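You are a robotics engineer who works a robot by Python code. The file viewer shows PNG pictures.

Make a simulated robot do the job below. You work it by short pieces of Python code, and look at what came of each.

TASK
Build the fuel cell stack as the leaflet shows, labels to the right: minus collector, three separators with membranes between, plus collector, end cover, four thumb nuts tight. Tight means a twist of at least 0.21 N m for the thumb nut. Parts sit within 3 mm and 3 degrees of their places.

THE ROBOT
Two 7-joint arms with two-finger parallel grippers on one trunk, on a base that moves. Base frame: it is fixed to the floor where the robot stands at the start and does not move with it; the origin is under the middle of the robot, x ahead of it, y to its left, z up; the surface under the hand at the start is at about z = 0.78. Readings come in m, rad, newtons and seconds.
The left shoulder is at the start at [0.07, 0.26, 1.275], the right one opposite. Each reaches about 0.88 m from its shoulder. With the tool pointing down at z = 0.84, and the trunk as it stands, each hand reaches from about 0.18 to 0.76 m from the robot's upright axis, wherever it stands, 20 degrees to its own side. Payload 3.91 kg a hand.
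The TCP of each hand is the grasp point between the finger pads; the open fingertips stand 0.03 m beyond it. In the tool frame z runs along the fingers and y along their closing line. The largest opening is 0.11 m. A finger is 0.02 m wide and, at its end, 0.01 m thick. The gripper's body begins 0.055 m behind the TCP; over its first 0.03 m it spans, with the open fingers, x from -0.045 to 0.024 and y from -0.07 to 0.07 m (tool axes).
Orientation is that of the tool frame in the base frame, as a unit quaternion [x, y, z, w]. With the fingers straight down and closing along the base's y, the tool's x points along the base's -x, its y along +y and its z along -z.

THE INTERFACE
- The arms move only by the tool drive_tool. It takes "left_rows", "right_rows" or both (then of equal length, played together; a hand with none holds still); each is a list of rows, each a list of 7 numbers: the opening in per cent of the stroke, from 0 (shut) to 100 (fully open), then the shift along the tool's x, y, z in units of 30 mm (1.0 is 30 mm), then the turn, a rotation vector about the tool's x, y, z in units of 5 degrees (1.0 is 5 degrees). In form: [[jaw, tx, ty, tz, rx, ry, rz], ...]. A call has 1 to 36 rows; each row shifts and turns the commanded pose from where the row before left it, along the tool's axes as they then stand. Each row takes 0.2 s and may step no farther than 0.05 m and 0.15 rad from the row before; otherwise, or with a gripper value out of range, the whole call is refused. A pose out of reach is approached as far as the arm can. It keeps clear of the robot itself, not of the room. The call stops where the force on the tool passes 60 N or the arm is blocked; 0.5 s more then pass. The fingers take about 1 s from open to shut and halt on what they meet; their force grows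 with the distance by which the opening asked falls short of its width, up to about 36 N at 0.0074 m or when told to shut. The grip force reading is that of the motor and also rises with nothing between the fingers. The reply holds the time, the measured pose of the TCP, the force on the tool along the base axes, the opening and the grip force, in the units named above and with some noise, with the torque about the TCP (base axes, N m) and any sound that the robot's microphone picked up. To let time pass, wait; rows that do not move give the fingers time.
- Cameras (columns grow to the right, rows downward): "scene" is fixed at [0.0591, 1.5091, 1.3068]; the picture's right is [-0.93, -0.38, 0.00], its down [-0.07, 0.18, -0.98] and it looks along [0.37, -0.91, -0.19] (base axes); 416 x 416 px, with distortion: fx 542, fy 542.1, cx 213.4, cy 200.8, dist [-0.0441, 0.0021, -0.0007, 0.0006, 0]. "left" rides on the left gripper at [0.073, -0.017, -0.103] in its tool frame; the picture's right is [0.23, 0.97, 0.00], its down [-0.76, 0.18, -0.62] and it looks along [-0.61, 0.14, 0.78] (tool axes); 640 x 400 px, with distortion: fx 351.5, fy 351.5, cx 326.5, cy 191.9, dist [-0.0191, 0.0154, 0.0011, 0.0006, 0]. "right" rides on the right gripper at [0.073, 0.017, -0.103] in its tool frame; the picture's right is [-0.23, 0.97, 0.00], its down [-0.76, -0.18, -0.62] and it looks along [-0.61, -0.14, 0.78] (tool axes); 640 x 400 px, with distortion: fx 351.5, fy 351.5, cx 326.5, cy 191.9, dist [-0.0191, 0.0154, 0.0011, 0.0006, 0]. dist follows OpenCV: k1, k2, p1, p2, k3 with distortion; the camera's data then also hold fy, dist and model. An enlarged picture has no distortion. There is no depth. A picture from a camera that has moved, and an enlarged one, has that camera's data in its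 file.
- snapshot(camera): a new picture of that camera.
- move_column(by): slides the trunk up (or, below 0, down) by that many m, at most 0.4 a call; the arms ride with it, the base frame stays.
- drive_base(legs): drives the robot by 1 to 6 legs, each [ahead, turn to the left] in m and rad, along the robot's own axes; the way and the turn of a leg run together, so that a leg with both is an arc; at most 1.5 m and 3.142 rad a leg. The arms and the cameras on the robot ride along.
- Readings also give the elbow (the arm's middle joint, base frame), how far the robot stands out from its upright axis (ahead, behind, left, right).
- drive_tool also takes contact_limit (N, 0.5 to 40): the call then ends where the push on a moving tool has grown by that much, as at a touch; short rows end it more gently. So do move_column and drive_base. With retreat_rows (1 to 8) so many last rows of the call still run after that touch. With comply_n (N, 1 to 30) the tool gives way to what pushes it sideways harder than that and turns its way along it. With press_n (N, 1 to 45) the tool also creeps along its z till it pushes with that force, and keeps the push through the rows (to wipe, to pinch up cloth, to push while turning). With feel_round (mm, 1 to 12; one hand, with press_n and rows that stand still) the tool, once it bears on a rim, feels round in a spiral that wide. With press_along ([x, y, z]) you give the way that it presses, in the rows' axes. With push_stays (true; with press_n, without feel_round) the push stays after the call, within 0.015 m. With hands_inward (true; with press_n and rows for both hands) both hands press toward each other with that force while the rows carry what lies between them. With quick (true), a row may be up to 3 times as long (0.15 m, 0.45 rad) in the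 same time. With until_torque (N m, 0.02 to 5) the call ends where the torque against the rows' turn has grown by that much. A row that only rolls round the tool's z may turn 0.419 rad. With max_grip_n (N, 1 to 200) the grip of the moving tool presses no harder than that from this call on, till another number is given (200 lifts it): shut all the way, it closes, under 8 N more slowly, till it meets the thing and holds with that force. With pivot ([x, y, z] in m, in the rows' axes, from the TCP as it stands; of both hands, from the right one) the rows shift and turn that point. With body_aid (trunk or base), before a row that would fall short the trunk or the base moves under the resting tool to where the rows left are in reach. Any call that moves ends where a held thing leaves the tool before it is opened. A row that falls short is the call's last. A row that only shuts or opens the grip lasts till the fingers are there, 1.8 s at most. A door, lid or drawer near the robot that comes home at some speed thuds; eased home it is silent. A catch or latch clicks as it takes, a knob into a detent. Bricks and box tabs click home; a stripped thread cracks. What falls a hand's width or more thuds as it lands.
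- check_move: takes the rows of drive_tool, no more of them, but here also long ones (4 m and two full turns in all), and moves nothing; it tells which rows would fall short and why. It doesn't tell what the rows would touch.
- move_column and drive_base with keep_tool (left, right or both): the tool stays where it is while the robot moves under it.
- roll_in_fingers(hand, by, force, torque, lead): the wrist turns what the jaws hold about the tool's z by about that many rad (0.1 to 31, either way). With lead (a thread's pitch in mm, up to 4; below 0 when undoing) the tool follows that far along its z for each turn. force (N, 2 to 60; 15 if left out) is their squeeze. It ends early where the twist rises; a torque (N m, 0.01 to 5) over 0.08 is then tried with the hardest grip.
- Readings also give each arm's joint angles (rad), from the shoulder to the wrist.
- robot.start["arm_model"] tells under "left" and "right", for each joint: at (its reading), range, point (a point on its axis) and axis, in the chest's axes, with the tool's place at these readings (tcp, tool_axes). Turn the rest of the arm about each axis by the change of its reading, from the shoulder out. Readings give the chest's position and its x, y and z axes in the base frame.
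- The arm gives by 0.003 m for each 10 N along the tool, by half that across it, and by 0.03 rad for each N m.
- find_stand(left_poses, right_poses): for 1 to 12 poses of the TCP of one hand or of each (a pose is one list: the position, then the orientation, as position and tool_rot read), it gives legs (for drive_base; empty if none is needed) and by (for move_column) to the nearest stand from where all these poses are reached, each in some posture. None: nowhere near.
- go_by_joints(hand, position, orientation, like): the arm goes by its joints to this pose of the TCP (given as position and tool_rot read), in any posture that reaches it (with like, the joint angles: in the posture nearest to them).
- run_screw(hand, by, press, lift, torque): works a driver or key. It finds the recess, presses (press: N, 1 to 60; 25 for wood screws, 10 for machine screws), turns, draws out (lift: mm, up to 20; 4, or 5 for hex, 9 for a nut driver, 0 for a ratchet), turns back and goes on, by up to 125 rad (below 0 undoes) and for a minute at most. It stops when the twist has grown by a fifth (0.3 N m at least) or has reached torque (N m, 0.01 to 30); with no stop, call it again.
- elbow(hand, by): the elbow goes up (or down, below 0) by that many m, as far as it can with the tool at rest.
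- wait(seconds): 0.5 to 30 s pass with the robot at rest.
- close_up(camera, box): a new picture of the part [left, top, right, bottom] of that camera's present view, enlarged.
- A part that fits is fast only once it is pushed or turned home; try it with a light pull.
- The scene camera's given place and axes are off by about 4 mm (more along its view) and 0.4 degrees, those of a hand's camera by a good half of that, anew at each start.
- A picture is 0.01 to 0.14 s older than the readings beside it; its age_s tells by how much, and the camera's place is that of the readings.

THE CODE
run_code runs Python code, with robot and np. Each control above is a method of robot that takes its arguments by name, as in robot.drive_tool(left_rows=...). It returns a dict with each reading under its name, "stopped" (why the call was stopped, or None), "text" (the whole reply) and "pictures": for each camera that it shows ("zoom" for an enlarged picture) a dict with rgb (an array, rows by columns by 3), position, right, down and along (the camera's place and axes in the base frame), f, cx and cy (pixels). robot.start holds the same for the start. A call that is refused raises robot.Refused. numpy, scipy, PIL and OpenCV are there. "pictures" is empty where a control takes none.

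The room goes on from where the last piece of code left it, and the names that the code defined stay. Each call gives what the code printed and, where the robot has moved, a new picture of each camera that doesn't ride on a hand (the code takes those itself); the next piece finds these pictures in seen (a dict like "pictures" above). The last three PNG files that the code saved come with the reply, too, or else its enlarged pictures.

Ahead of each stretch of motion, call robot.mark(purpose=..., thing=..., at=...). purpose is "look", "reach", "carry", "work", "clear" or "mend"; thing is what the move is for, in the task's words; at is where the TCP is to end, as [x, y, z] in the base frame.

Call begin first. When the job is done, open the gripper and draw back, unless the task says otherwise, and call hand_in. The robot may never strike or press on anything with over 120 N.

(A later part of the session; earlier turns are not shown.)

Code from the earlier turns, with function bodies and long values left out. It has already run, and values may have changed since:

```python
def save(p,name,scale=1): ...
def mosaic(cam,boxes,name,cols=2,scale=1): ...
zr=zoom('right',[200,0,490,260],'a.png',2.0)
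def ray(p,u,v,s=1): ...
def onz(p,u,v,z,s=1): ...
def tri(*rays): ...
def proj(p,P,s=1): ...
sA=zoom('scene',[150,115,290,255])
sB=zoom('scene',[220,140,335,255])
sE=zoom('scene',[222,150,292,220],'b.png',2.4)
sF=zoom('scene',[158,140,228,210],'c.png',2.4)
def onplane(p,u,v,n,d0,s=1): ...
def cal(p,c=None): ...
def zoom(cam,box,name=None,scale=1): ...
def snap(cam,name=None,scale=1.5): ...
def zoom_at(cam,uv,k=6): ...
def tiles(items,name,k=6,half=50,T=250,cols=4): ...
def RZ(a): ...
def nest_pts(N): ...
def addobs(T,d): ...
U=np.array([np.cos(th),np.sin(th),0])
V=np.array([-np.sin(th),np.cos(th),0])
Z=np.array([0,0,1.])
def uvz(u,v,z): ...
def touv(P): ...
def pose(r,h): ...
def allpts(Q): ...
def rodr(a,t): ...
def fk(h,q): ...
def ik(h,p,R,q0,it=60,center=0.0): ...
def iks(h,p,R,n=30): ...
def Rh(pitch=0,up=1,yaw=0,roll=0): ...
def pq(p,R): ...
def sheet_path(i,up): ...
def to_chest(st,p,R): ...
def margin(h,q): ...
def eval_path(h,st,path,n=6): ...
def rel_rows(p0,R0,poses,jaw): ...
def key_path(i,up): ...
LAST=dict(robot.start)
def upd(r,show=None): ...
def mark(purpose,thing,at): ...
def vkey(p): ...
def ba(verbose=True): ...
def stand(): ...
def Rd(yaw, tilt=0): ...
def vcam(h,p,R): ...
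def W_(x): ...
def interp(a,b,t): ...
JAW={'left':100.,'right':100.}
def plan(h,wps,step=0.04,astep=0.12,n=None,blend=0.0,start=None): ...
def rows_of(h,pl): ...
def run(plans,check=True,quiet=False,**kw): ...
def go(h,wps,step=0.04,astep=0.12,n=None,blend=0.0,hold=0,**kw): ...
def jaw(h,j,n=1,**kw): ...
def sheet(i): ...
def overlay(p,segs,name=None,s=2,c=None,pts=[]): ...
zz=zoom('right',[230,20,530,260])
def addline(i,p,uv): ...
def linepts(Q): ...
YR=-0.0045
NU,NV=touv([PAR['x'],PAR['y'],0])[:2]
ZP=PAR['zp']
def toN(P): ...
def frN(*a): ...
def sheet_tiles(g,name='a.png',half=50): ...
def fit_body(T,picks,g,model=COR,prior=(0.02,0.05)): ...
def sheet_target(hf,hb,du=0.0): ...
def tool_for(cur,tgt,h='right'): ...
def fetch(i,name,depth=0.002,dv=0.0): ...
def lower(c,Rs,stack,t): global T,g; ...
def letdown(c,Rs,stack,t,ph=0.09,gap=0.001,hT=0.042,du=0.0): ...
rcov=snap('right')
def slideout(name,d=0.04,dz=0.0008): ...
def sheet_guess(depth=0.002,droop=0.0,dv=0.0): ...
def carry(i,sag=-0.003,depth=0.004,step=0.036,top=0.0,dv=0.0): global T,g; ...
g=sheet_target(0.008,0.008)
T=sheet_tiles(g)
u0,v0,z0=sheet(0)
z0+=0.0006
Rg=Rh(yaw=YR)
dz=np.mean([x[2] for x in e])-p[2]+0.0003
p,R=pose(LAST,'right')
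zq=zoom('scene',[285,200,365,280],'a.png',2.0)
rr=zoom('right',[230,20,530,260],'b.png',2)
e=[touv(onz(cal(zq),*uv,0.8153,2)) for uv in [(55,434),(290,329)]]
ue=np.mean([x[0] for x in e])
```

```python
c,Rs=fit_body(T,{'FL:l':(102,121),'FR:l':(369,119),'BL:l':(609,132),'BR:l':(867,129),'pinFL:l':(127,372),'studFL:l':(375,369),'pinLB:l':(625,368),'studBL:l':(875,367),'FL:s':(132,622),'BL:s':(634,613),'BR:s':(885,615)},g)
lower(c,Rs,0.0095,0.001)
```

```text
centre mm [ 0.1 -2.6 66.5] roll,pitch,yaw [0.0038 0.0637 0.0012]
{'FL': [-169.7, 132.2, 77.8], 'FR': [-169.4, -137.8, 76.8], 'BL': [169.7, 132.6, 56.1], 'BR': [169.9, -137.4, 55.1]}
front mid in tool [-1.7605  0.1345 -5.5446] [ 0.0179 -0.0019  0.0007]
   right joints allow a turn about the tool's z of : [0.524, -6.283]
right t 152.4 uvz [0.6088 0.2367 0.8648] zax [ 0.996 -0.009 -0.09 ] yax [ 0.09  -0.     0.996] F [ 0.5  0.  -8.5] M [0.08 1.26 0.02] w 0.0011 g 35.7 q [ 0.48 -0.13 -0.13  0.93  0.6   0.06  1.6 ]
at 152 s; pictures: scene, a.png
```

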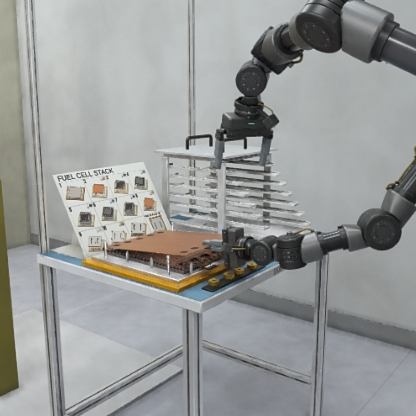

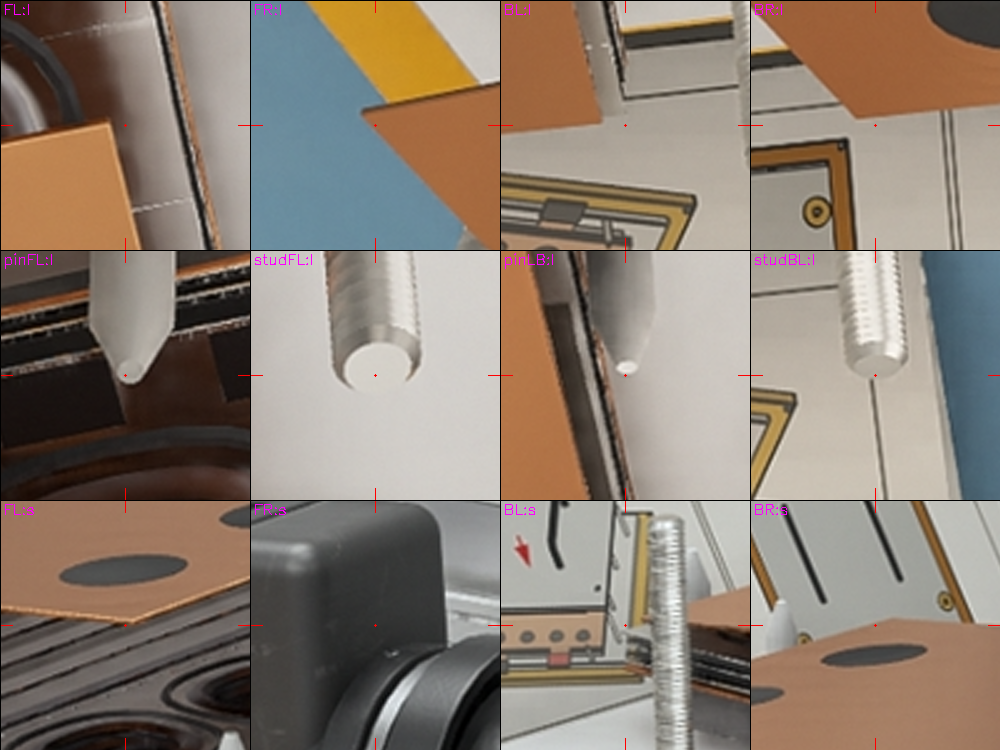

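```python
c,Rs=fit_body(T,{'FL:l':(110,121),'FR:l':(361,112),'BL:l':(602,123),'BR:l':(857,119),'pinFL:l':(129,371),'studFL:l':(378,368),'pinLB:l':(627,367),'studBL:l':(876,366),'FL:s':(136,621),'BL:s':(636,614),'BR:s':(892,617)},g)
g=sheet_target(0.0465,0.0105,0.001)
go('right',[tool_for((c,Rs),g)],n=2);T=sheet_tiles(g)
```

```text
res BL:s [0.5816 0.205 ]
centre mm [-2.5 -2.3 29.8] roll,pitch,yaw [ 0.      0.1039 -0.0048]
{'FL': [-171.0, 133.5, 47.4], 'FR': [-172.3, -136.5, 47.4], 'BL': [167.2, 131.8, 12.1], 'BR': [165.9, -138.1, 12.1]}
   right joints allow a turn about the tool's z of : [0.698, -6.283]
right t 153.2 uvz [0.6112 0.2375 0.8621] zax [ 0.996 -0.001 -0.089] yax [0.089 0.004 0.996] F [-0.1 -0.9 -8.4] M [ 0.06  1.19 -0.05] w 0.001 g 36.4 q [ 0.49 -0.13 -0.13  0.92  0.59  0.07  1.6 ]
at 153 s; pictures: scene, a.png
```

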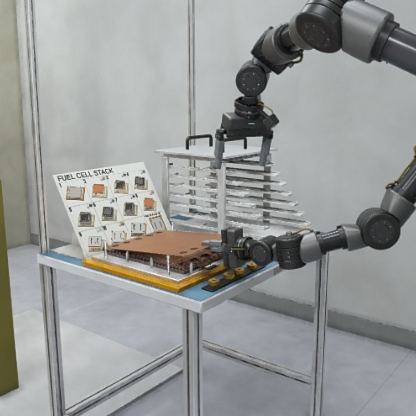

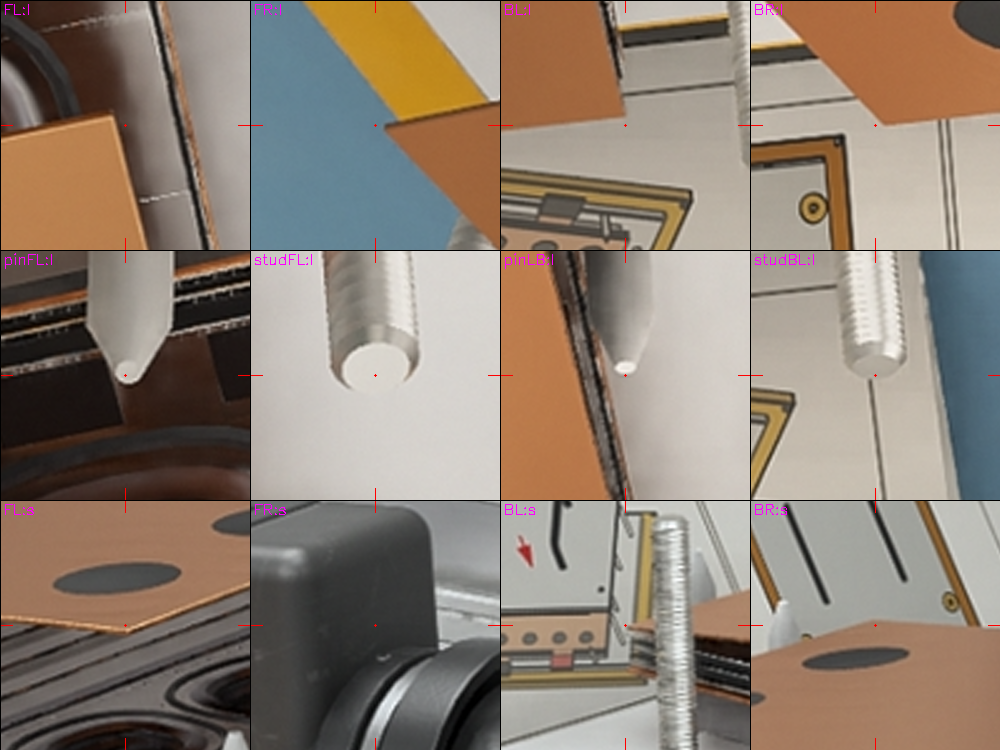

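```python
c,Rs=fit_body(T,{'FL:l':(114,114),'FR:l':(384,128),'BL:l':(628,116),'BR:l':(884,125),'pinFL:l':(127,371),'studFL:l':(376,369),'pinLB:l':(625,367),'studBL:l':(874,366),'FL:s':(130,630),'BL:s':(624,626),'BR:s':(874,620)},g)
letdown(c,Rs,0.0095,0.001,ph=0.04,gap=0.004,hT=0.047,du=0.0)
g=sheet_target(0.025,0.010);T=sheet_tiles(g);zoom('right',[120,60,420,300],'c.png',2);
```

```text
res BR:s [-0.5154  0.0676]
centre mm [ 0.3 -0.3 28.5] roll,pitch,yaw [-0.0042  0.1031  0.0031]
{'FL': [-169.3, 134.1, 45.4], 'FR': [-168.3, -135.9, 46.5], 'BL': [168.9, 135.2, 10.4], 'BR': [169.9, -134.8, 11.6]}
edge height 0.024837722121762936 w 0.04432455575647413 move [-0.3147  0.8752  1.2794]
   left_mean force : [-0.23, -0.19, -0.06]
   right_mean force : [-0.91, 0.09, -4.9]
   right joints allow a turn about the tool's z of : [0.698, -6.283]
right t 154.9 uvz [0.6113 0.2382 0.8664] zax [ 0.999  0.001 -0.05 ] yax [ 0.05  -0.005  0.999] F [ 0.2  0.5 -5.2] M [-0.07  0.13  0.03] w 0.0445 g 1.8 q [ 0.5  -0.13 -0.12  0.89  0.59  0.13  1.62]
at 155 s; pictures: scene, b.png, a.png, c.png
```

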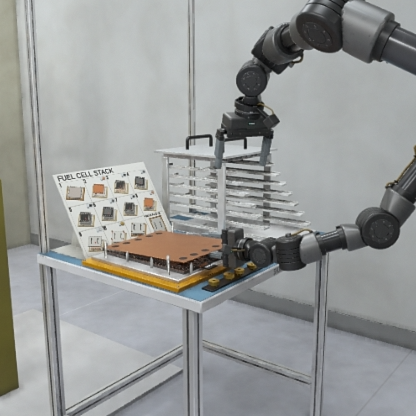

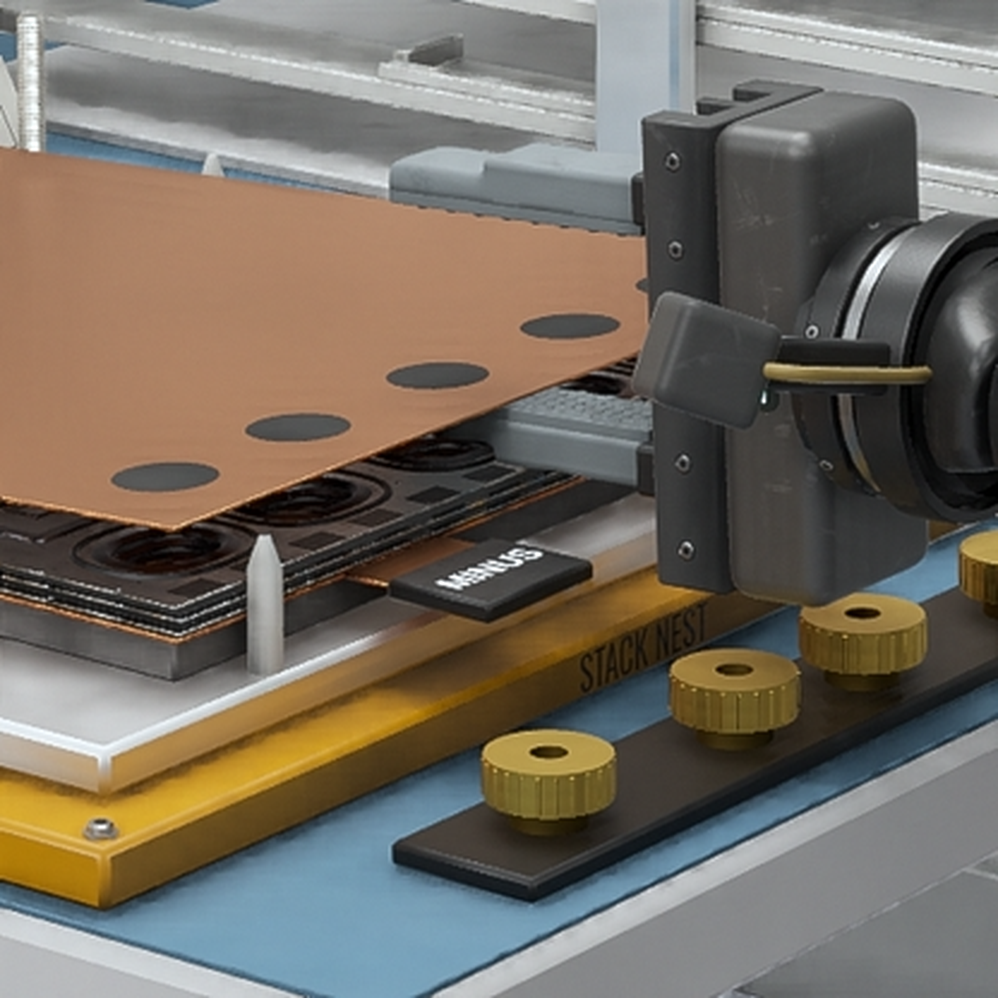

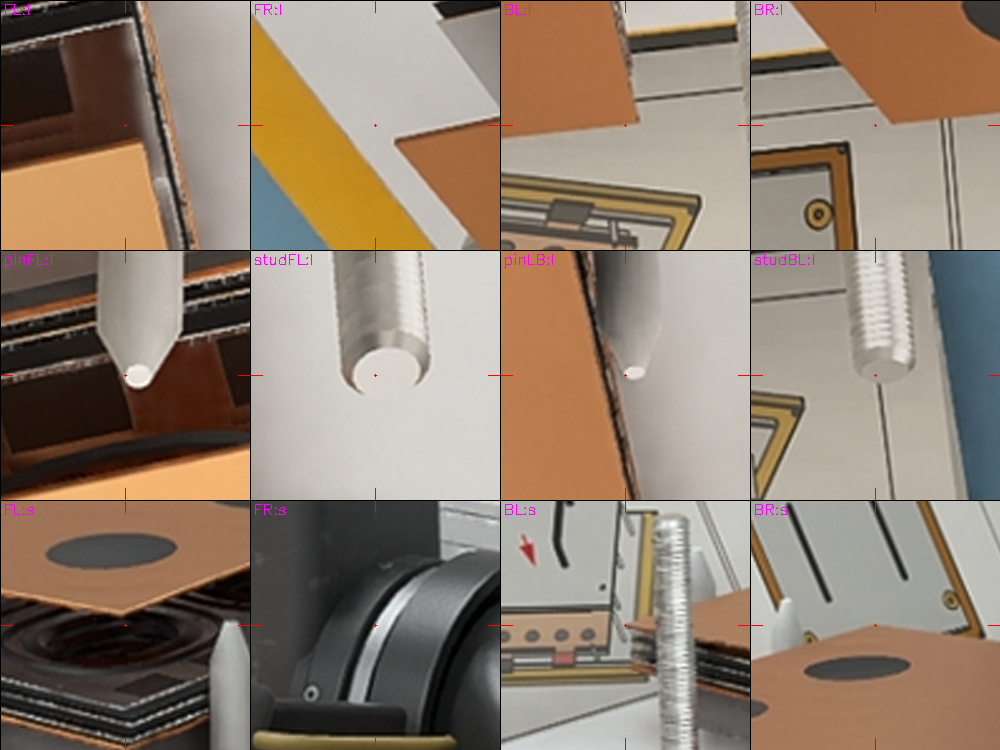

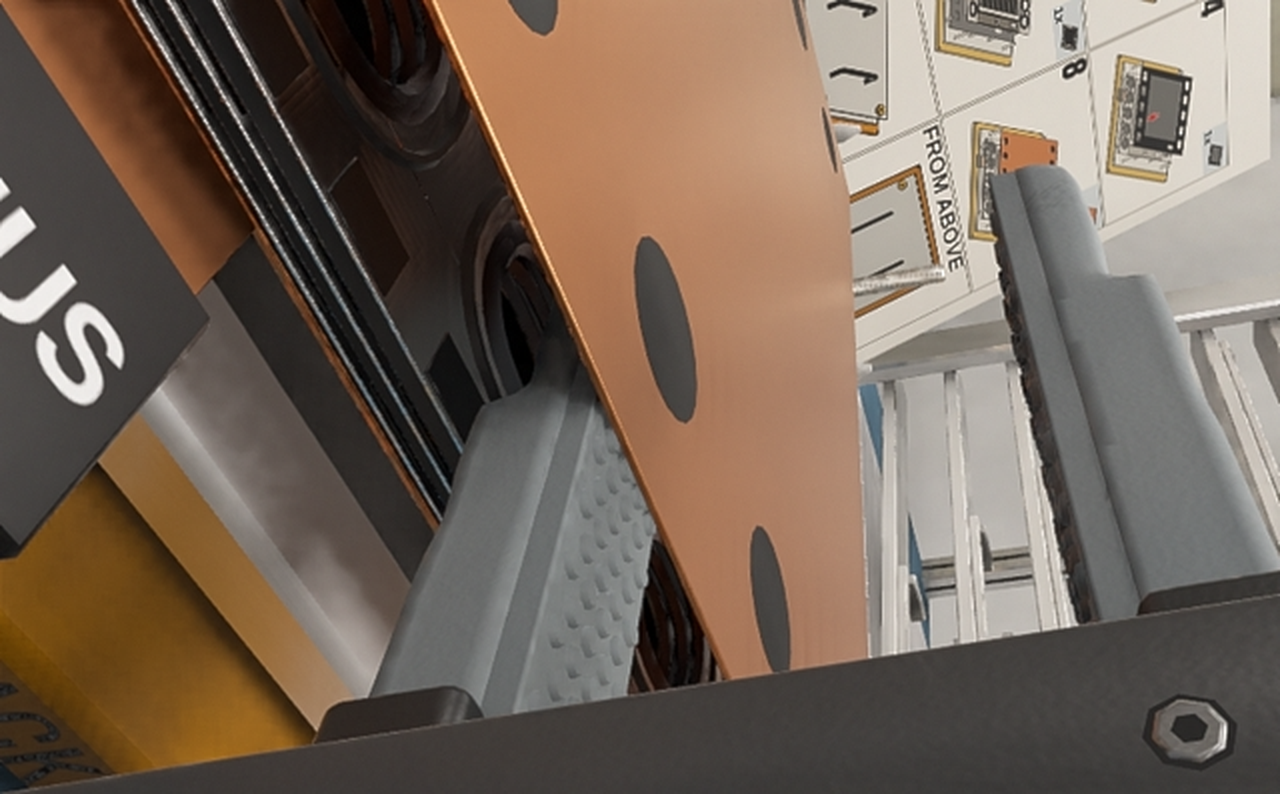

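```python
c,Rs=fit_body(T,{'FL:l':(141,140),'FR:l':(393,141),'BL:l':(639,122),'BR:l':(892,124),'pinFL:l':(138,376),'studFL:l':(387,374),'pinLB:l':(635,373),'studBL:l':(884,371),'FL:s':(123,613),'BL:s':(627,627),'BR:s':(876,624)},g)
p,R=pose(LAST,'right');PL0=p.copy();mark('work','plus collector',p-U*0.048-Z*0.005)
go('right',[(p-U*0.009-Z*0.0015,R),(p-U*0.012-Z*0.0052,R),(p-U*0.03-Z*0.0052,R)],step=0.006)
g=sheet_target(0.0215,0.010,-0.013);T=sheet_tiles(g);zoom('scene',[170,225,250,295],'b.png',2.4);
```

```text
res BL:s [-0.4727 -0.226 ]
centre mm [-0.5  0.4 18.9] roll,pitch,yaw [-0.0016  0.0514 -0.0006]
{'FL': [-170.2, 135.5, 27.4], 'FR': [-170.3, -134.5, 27.8], 'BL': [169.4, 135.3, 9.9], 'BR': [169.2, -134.7, 10.4]}
   right joints allow a turn about the tool's z of : [0.349, -6.283]
right t 156.6 uvz [0.5816 0.2393 0.8626] zax [ 0.999  0.    -0.043] yax [ 0.043 -0.003  0.999] F [ 2.7  0.3 -3.1] M [-0.02 -0.12  0.01] w 0.0445 g 2.3 q [ 0.41 -0.15 -0.15  1.01  0.61  0.11  1.59]
at 157 s; pictures: scene, a.png, b.png
```

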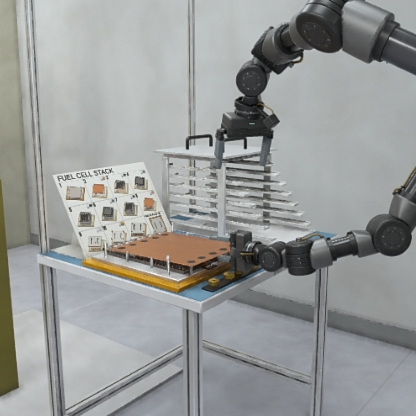

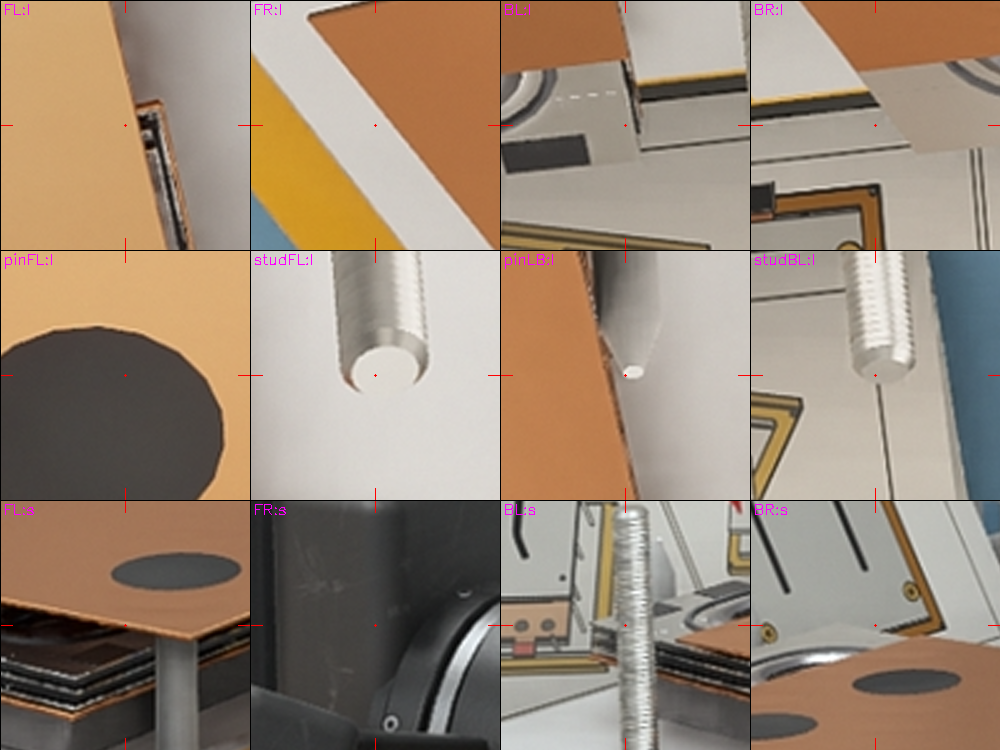

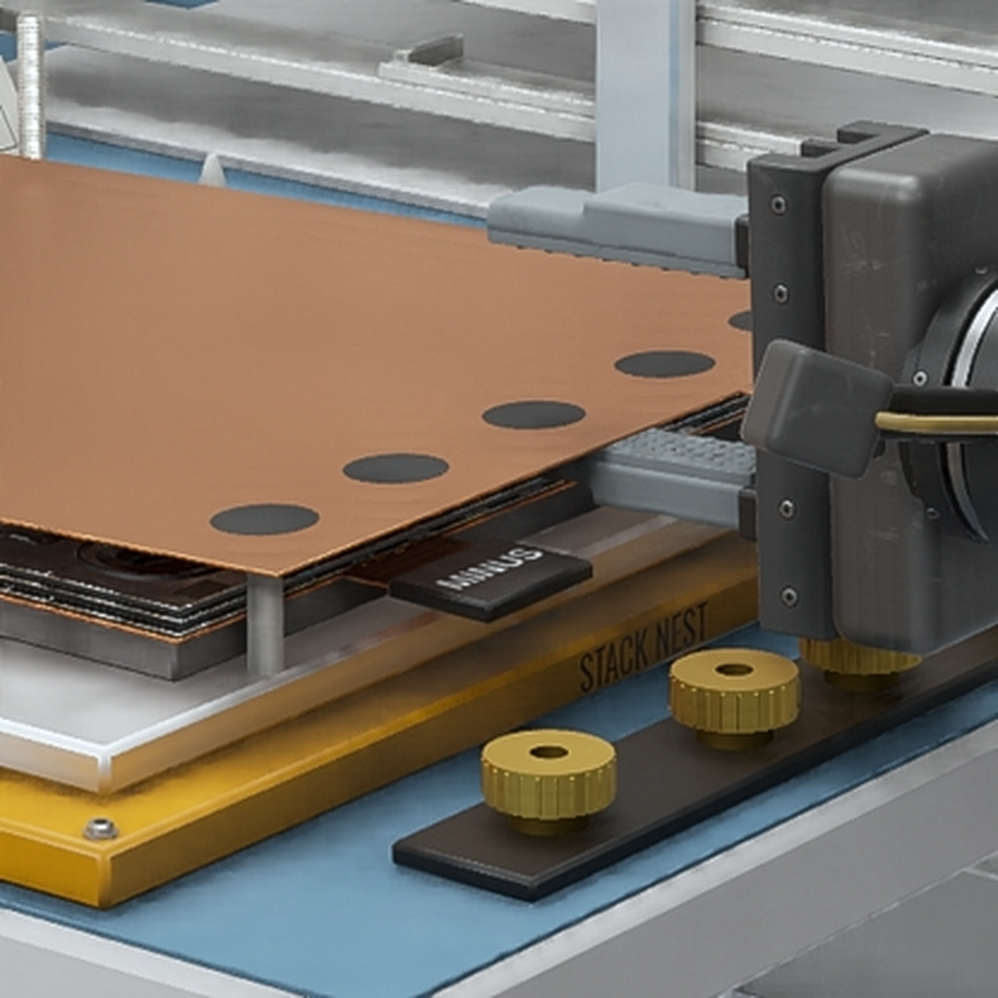

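```python
p,R=pose(LAST,'right');j=JAW['right'];mark('clear','plus collector',p-U*0.043-Z*0.0015)
run({'right':[(p-U*0.002-Z*0.0012,R,j),(p-U*0.0055-Z*0.0015,R,j),(p-U*0.006-Z*0.0015,R,j+6),(p-U*0.006-Z*0.0015,R,j+6),(p-U*0.009-Z*0.0015,R,j+6),(p-U*0.02-Z*0.0015,R,j+6),(p-U*0.033-Z*0.0015,R,j+6),(p-U*0.043-Z*0.0015,R,j+6)]})
g=sheet_target(0.022,0.010,-0.035);T=sheet_tiles(g);zq=zoom('scene',[180,225,260,295],'b.png',2.4);rr=zoom('right',[120,60,420,300],'c.png',2);
```

```text
right joints allow a turn about the tool's z of : [0.0, -6.283]
right t 159.6 uvz [0.5395 0.2392 0.8582] zax [ 0.999  0.    -0.039] yax [ 0.039 -0.003  0.999] F [0.7 0.2 0.6] M [-0.03  0.    0.  ] w 0.0513 g 0.1 q [ 0.3  -0.14 -0.24  1.15  0.69  0.07  1.59]
at 160 s; pictures: scene, a.png, b.png, c.png
```

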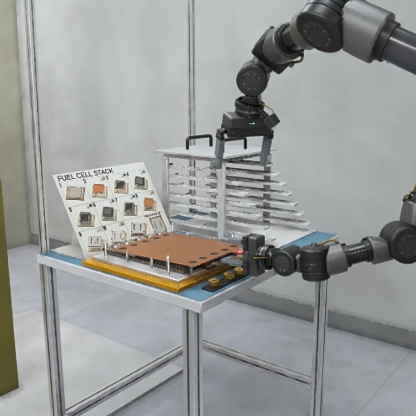

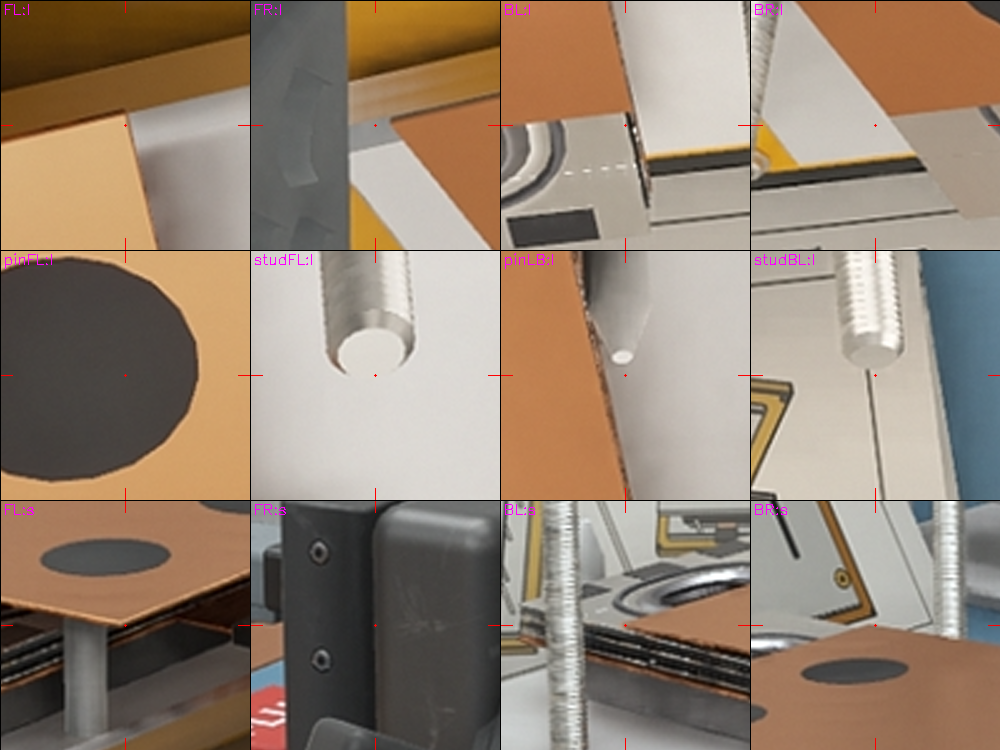

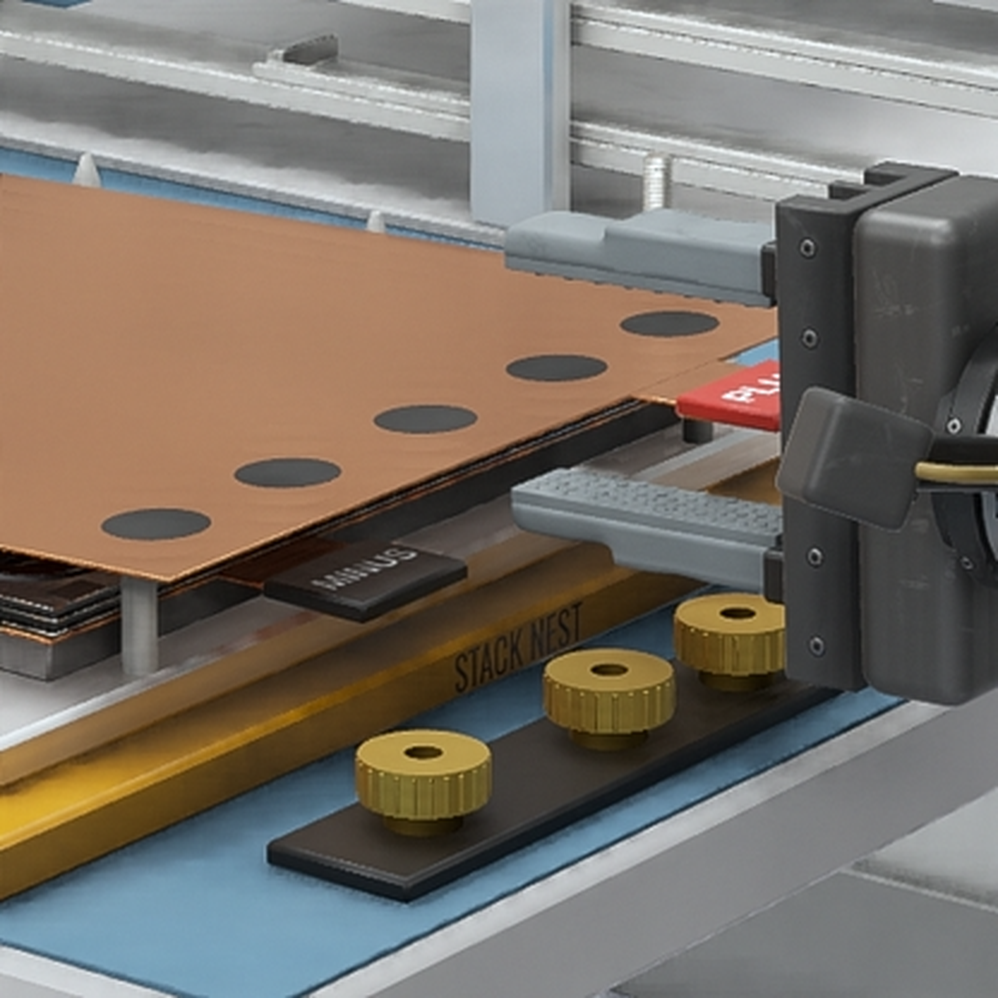

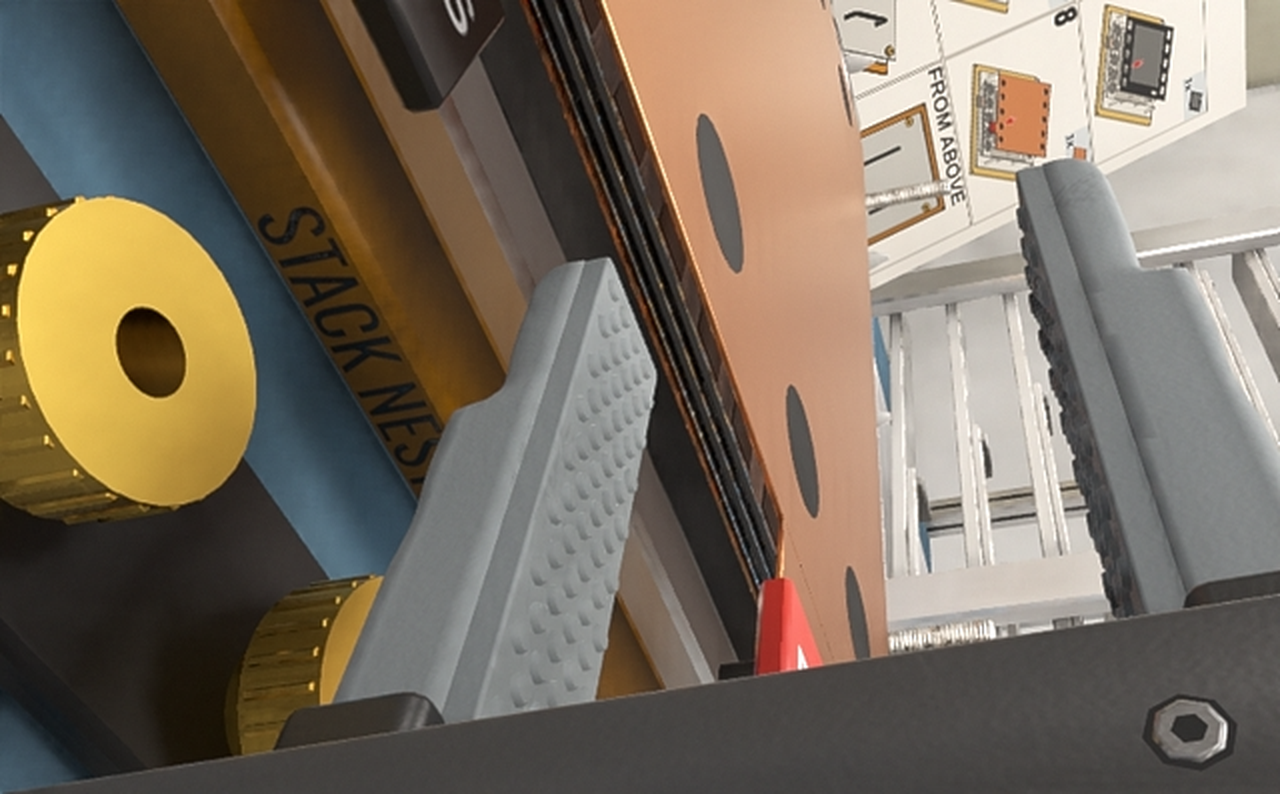

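```python
c,Rs=fit_body(T,{'FL:l':(126,112),'FR:l':(389,118),'BL:l':(626,112),'BR:l':(889,117),'studFL:l':(371,352),'pinLB:l':(622,357),'studBL:l':(872,355),'FL:s':(120,625),'BL:s':(624,626),'BR:s':(873,626)},g)
p,R=pose(LAST,'right');j=JAW['right']-12.5
a=p+Z*0.003-V*0.0025;b=a+U*(0.5745-p@U)
mark('work','plus collector',b)
go('right',[(a,R,j)],n=2)
go('right',[(b,R,j)],step=0.006,contact_limit=12)
g=sheet_target(0.010,0.010);T=sheet_tiles(g);zq=zoom('scene',[170,225,250,295],'b.png',2.4);zoom('left',[170,30,440,240],'c.png',2);
```

```text
res BR:l [-0.9413 -0.2975]
res BL:s [-0.5247 -0.2151]
centre mm [-34.4   0.4  15.8] roll,pitch,yaw [ 0.0004  0.035  -0.0004]
{'FL': [-204.2, 135.4, 21.8], 'FR': [-204.4, -134.6, 21.7], 'BL': [135.6, 135.3, 9.9], 'BR': [135.4, -134.7, 9.8]}
   right joints allow a turn about the tool's z of : [0.0, -6.283]
right t 160.5 uvz [0.5382 0.238  0.861 ] zax [ 0.999  0.    -0.043] yax [ 0.043 -0.003  0.999] F [-0.   0.5  0.4] M [ 0.   -0.01 -0.03] w 0.0374 g 0.1 q [ 0.3  -0.14 -0.24  1.16  0.69  0.06  1.58]
   right joints allow a turn about the tool's z of : [0.349, -6.283]
right t 162.5 uvz [0.5732 0.2358 0.8635] zax [ 0.999  0.    -0.043] yax [ 0.043 -0.003  0.999] F [-1.2 -0.7  0. ] M [-0.    0.05  0.02] w 0.0373 g 0.1 q [ 0.39 -0.13 -0.2   1.04  0.64  0.08  1.62]
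at 163 s; pictures: scene, a.png, b.png, c.png
```

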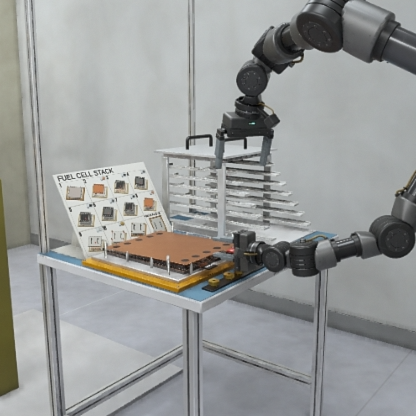

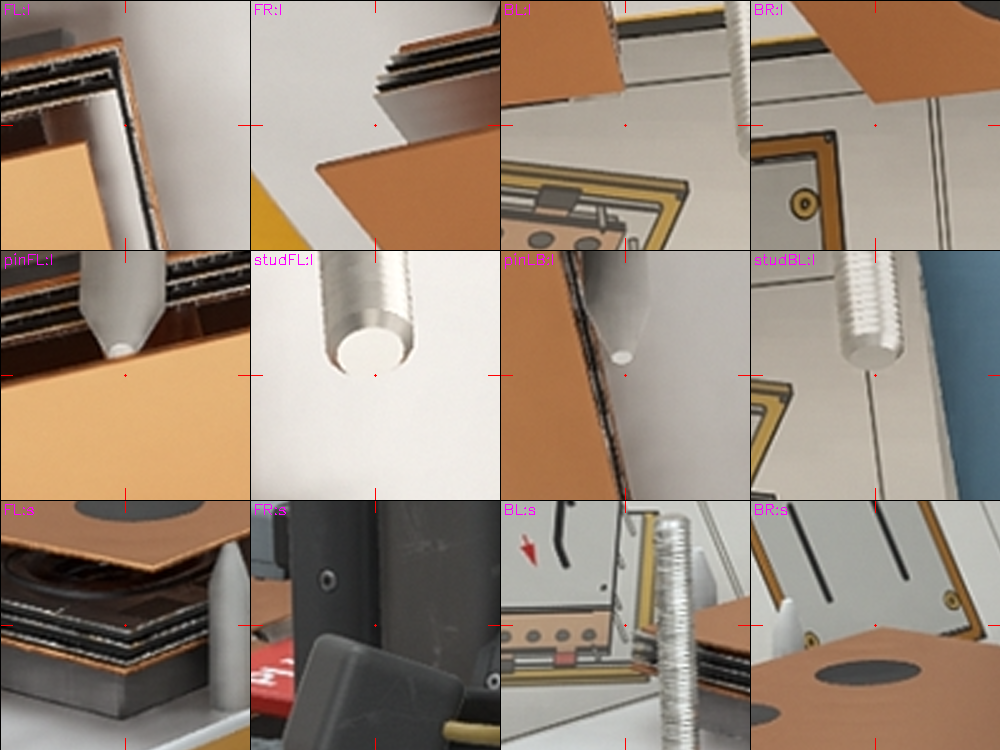

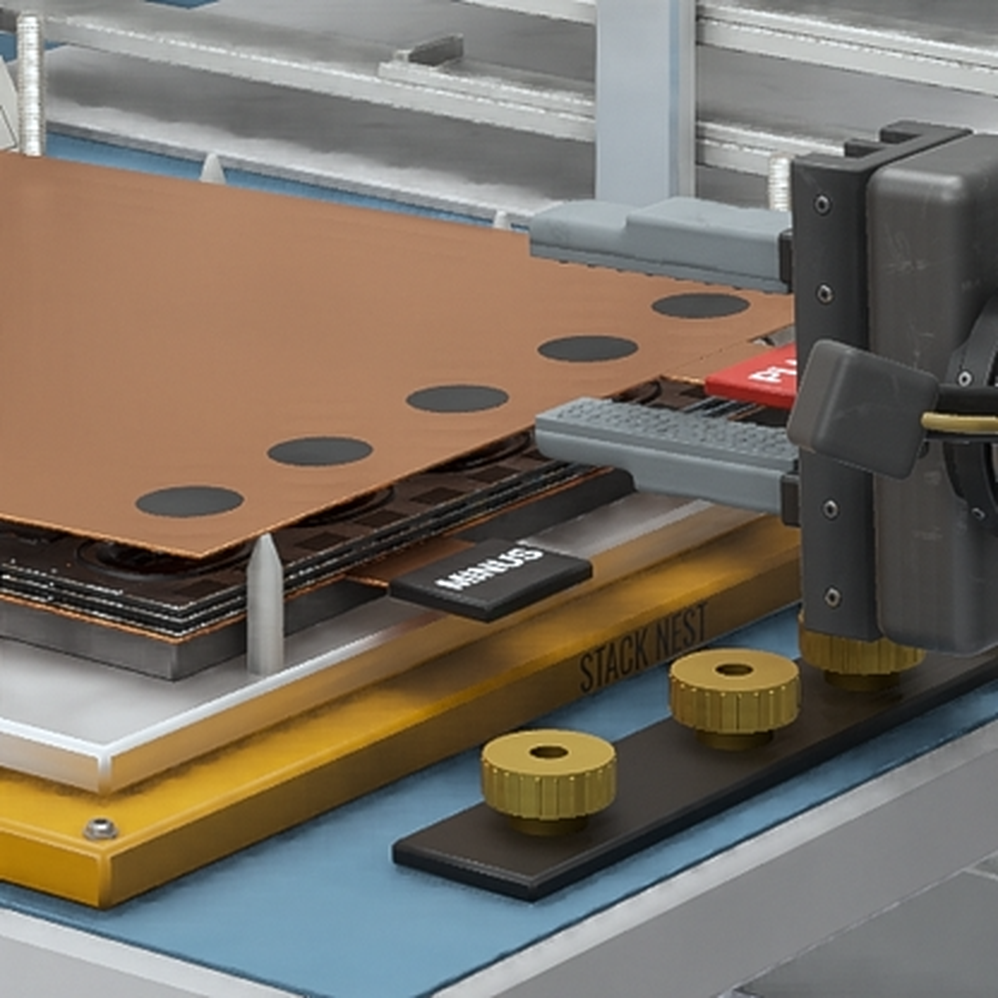

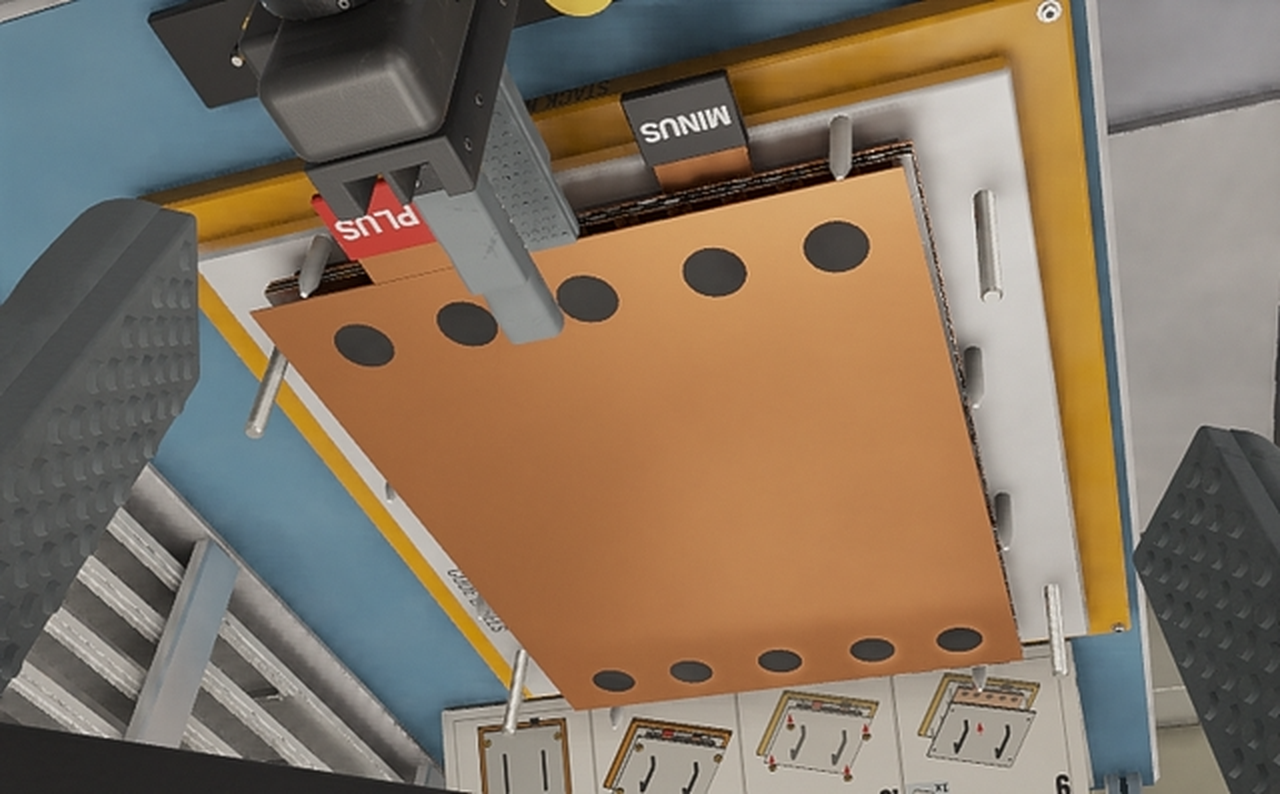

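```python
c,Rs=fit_body(T,{'FL:l':(86,141),'FR:l':(315,168),'BL:l':(625,90),'BR:l':(875,104),'studFL:l':(370,352),'pinLB:l':(621,357),'studBL:l':(871,356),'FL:s':(154,569),'BR:s':(884,627)},g)
p,R=pose(LAST,'right')
go('right',[(p+U*0.003+V*0.0025,R)],n=3,contact_limit=12)
T=sheet_tiles(g);zq=zoom('scene',[170,225,250,295],'b.png',2.4);zoom('left',[170,30,440,240],'c.png',2);
```

```text
centre mm [-4.3 -0.6 15.8] roll,pitch,yaw [0.0018 0.0311 0.0086]
{'FL': [-175.4, 133.0, 21.3], 'FR': [-173.1, -137.0, 20.8], 'BL': [164.4, 135.9, 10.8], 'BR': [166.7, -134.1, 10.3]}
   right joints allow a turn about the tool's z of : [0.349, -6.283]
right t 163.4 uvz [0.5768 0.2358 0.8613] zax [ 0.999  0.001 -0.039] yax [0.039 0.    0.999] F [-0.2  0.   0.3] M [-0.    0.01  0.02] w 0.0375 g 0.1 q [ 0.4  -0.13 -0.2   1.02  0.64  0.09  1.62]
at 163 s; pictures: scene, a.png, b.png, c.png
```

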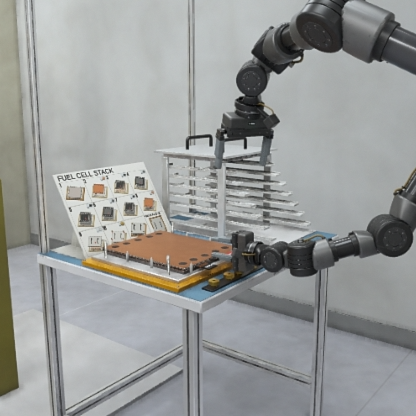

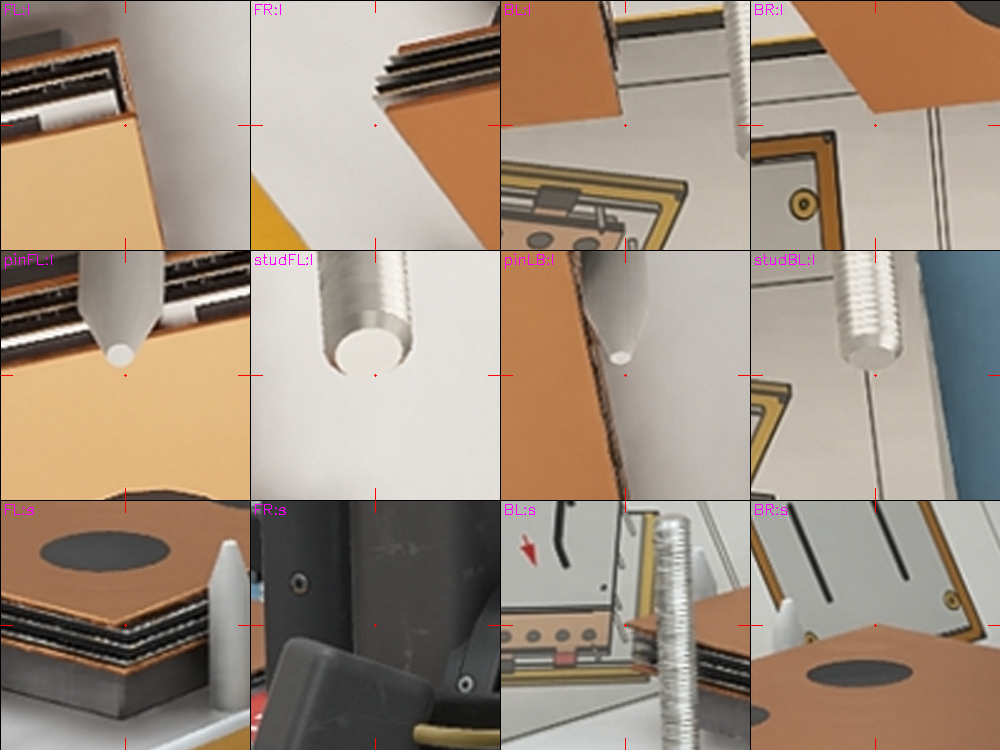

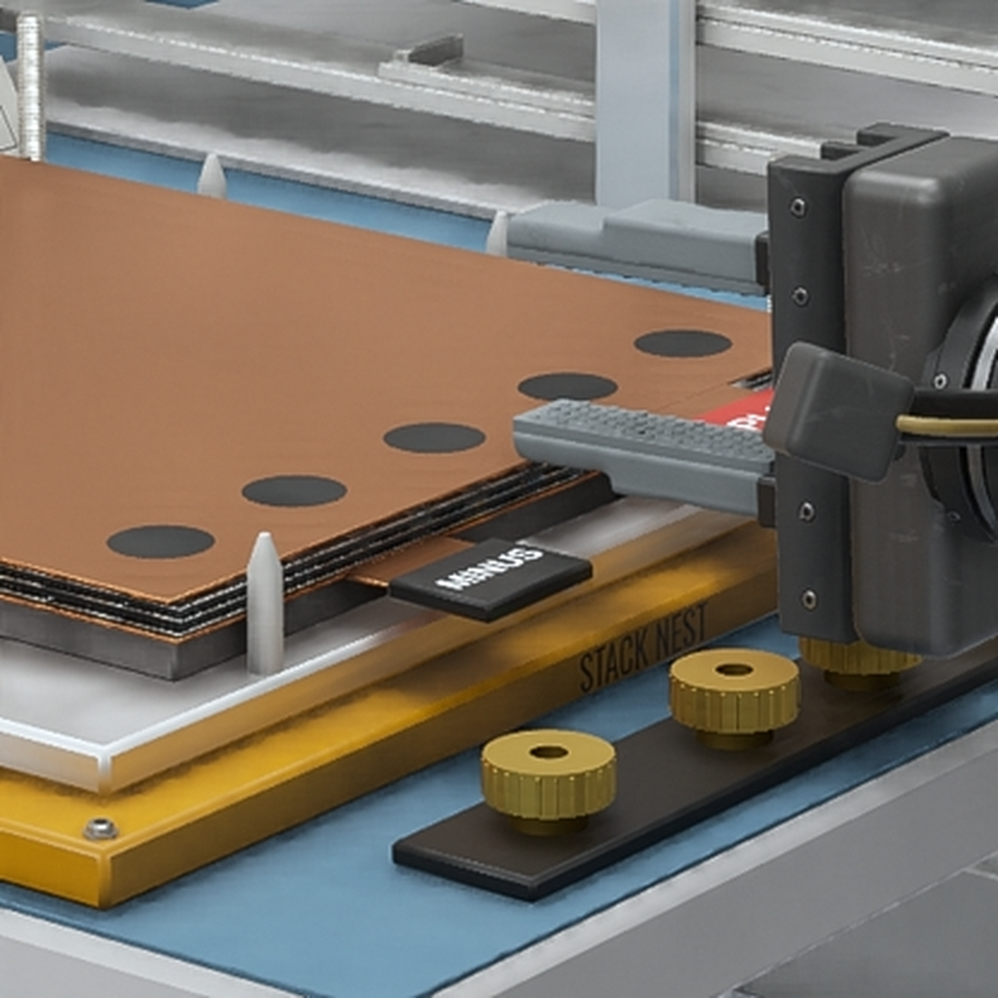

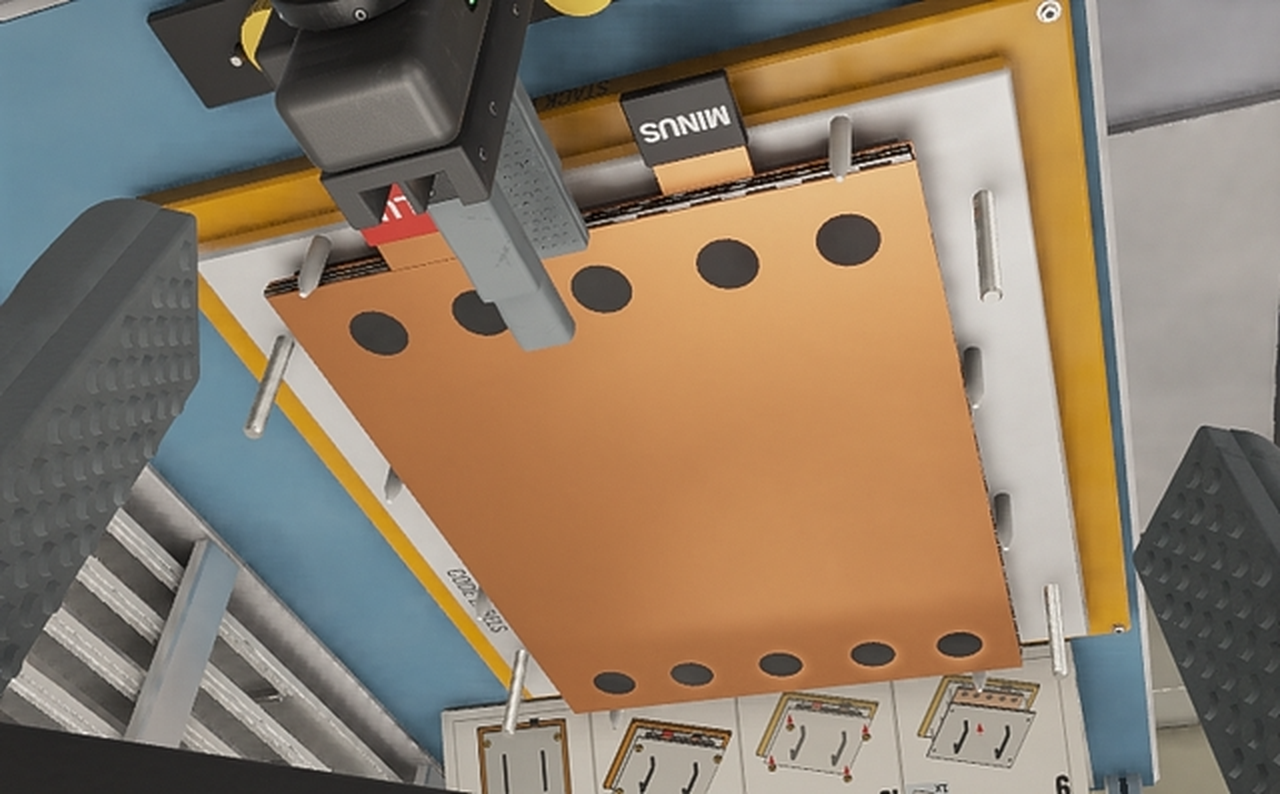

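```python
c,Rs=fit_body(T,{'FL:l':(135,114),'FR:l':(384,111),'BL:l':(622,114),'BR:l':(875,113),'pinFL:l':(120,356),'studFL:l':(369,353),'pinLB:l':(620,358),'studBL:l':(870,357),'FL:s':(119,624),'BL:s':(626,626),'BR:s':(877,624)},g)
h=tri(ray(cal(zr),230,769,2),ray(cal(sB),418,77,2.4));print('holeFR top',touv(h[0]),h[1]);ZC=h[0][2]
h=tri(ray(cal(zz),1038,618,2),ray(cal(sB),498,73,2.4));print('corner FR top',touv(h[0]),h[1])
h=tri(ray(cal(zz),1013,621,2),ray(cal(sB),498,91,2.4));print('corner FR bot',touv(h[0]),h[1])
h=tri(ray(cal(rcov),512,150,1),ray(cal(sB),219,77,2.4));print('(rough) handle foot',touv(h[0]),h[1])
for nm,(pp,uv) in dict(holeBL=(sF,(89,137)),holeBR=(sF,(679,63)),holeFL=(sE,(103,73)),holeFR=(sB,(418,77)),cFL=(sF,(967,239)),cBL=(sA,(25,254)),cFR=(sB,(498,73)),hBL=(sF,(421,135)),hBR=(sF,(756,91)),hFL=(sF,(921,175)),hFR=(sB,(219,77))).items():
    print(nm,touv(onz(cal(pp),*uv,ZC,2.4)))
sH=zoom('scene',[178,120,258,170],'a.png',2.4);save(rcov,'b.png',2);zoom('scene',[216,200,416,416],'c.png',2);
```

```text
res BL:s [-0.5465 -0.2995]
centre mm [ 0.1  0.5 10.3] roll,pitch,yaw [-0.0013  0.0013 -0.0038]
{'FL': [-169.4, 136.2, 10.4], 'FR': [-170.4, -133.8, 10.7], 'BL': [170.6, 134.9, 9.9], 'BR': [169.6, -135.1, 10.3]}
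holeFR top [ 0.7794 -0.3541  1.0896] [0.5, 0.5]
corner FR top [ 0.7638 -0.4001  1.0896] [1.3, 1.3]
corner FR bot [ 0.7621 -0.3978  1.0817] [1.5, 1.5]
(rough) handle foot [ 0.7882 -0.26    1.1191] [37.8, 37.8]
holeBL [ 1.0891 -0.0907  1.0896]
holeBR [ 1.0891 -0.3525  1.0896]
holeFL [ 0.7797 -0.0898  1.0896]
holeFR [ 0.7813 -0.3565  1.0896]
cFL [ 0.7604 -0.042   1.0896]
cBL [ 1.0994 -0.0411  1.0896]
cFR [ 0.7612 -0.3934  1.0896]
hBL [ 1.0199 -0.1485  1.0896]
hBR [ 1.0197 -0.2991  1.0896]
hFL [ 0.8522 -0.1494  1.0896]
hFR [ 0.8536 -0.3028  1.0896]
at 163 s; pictures: a.png, b.png, c.png
```

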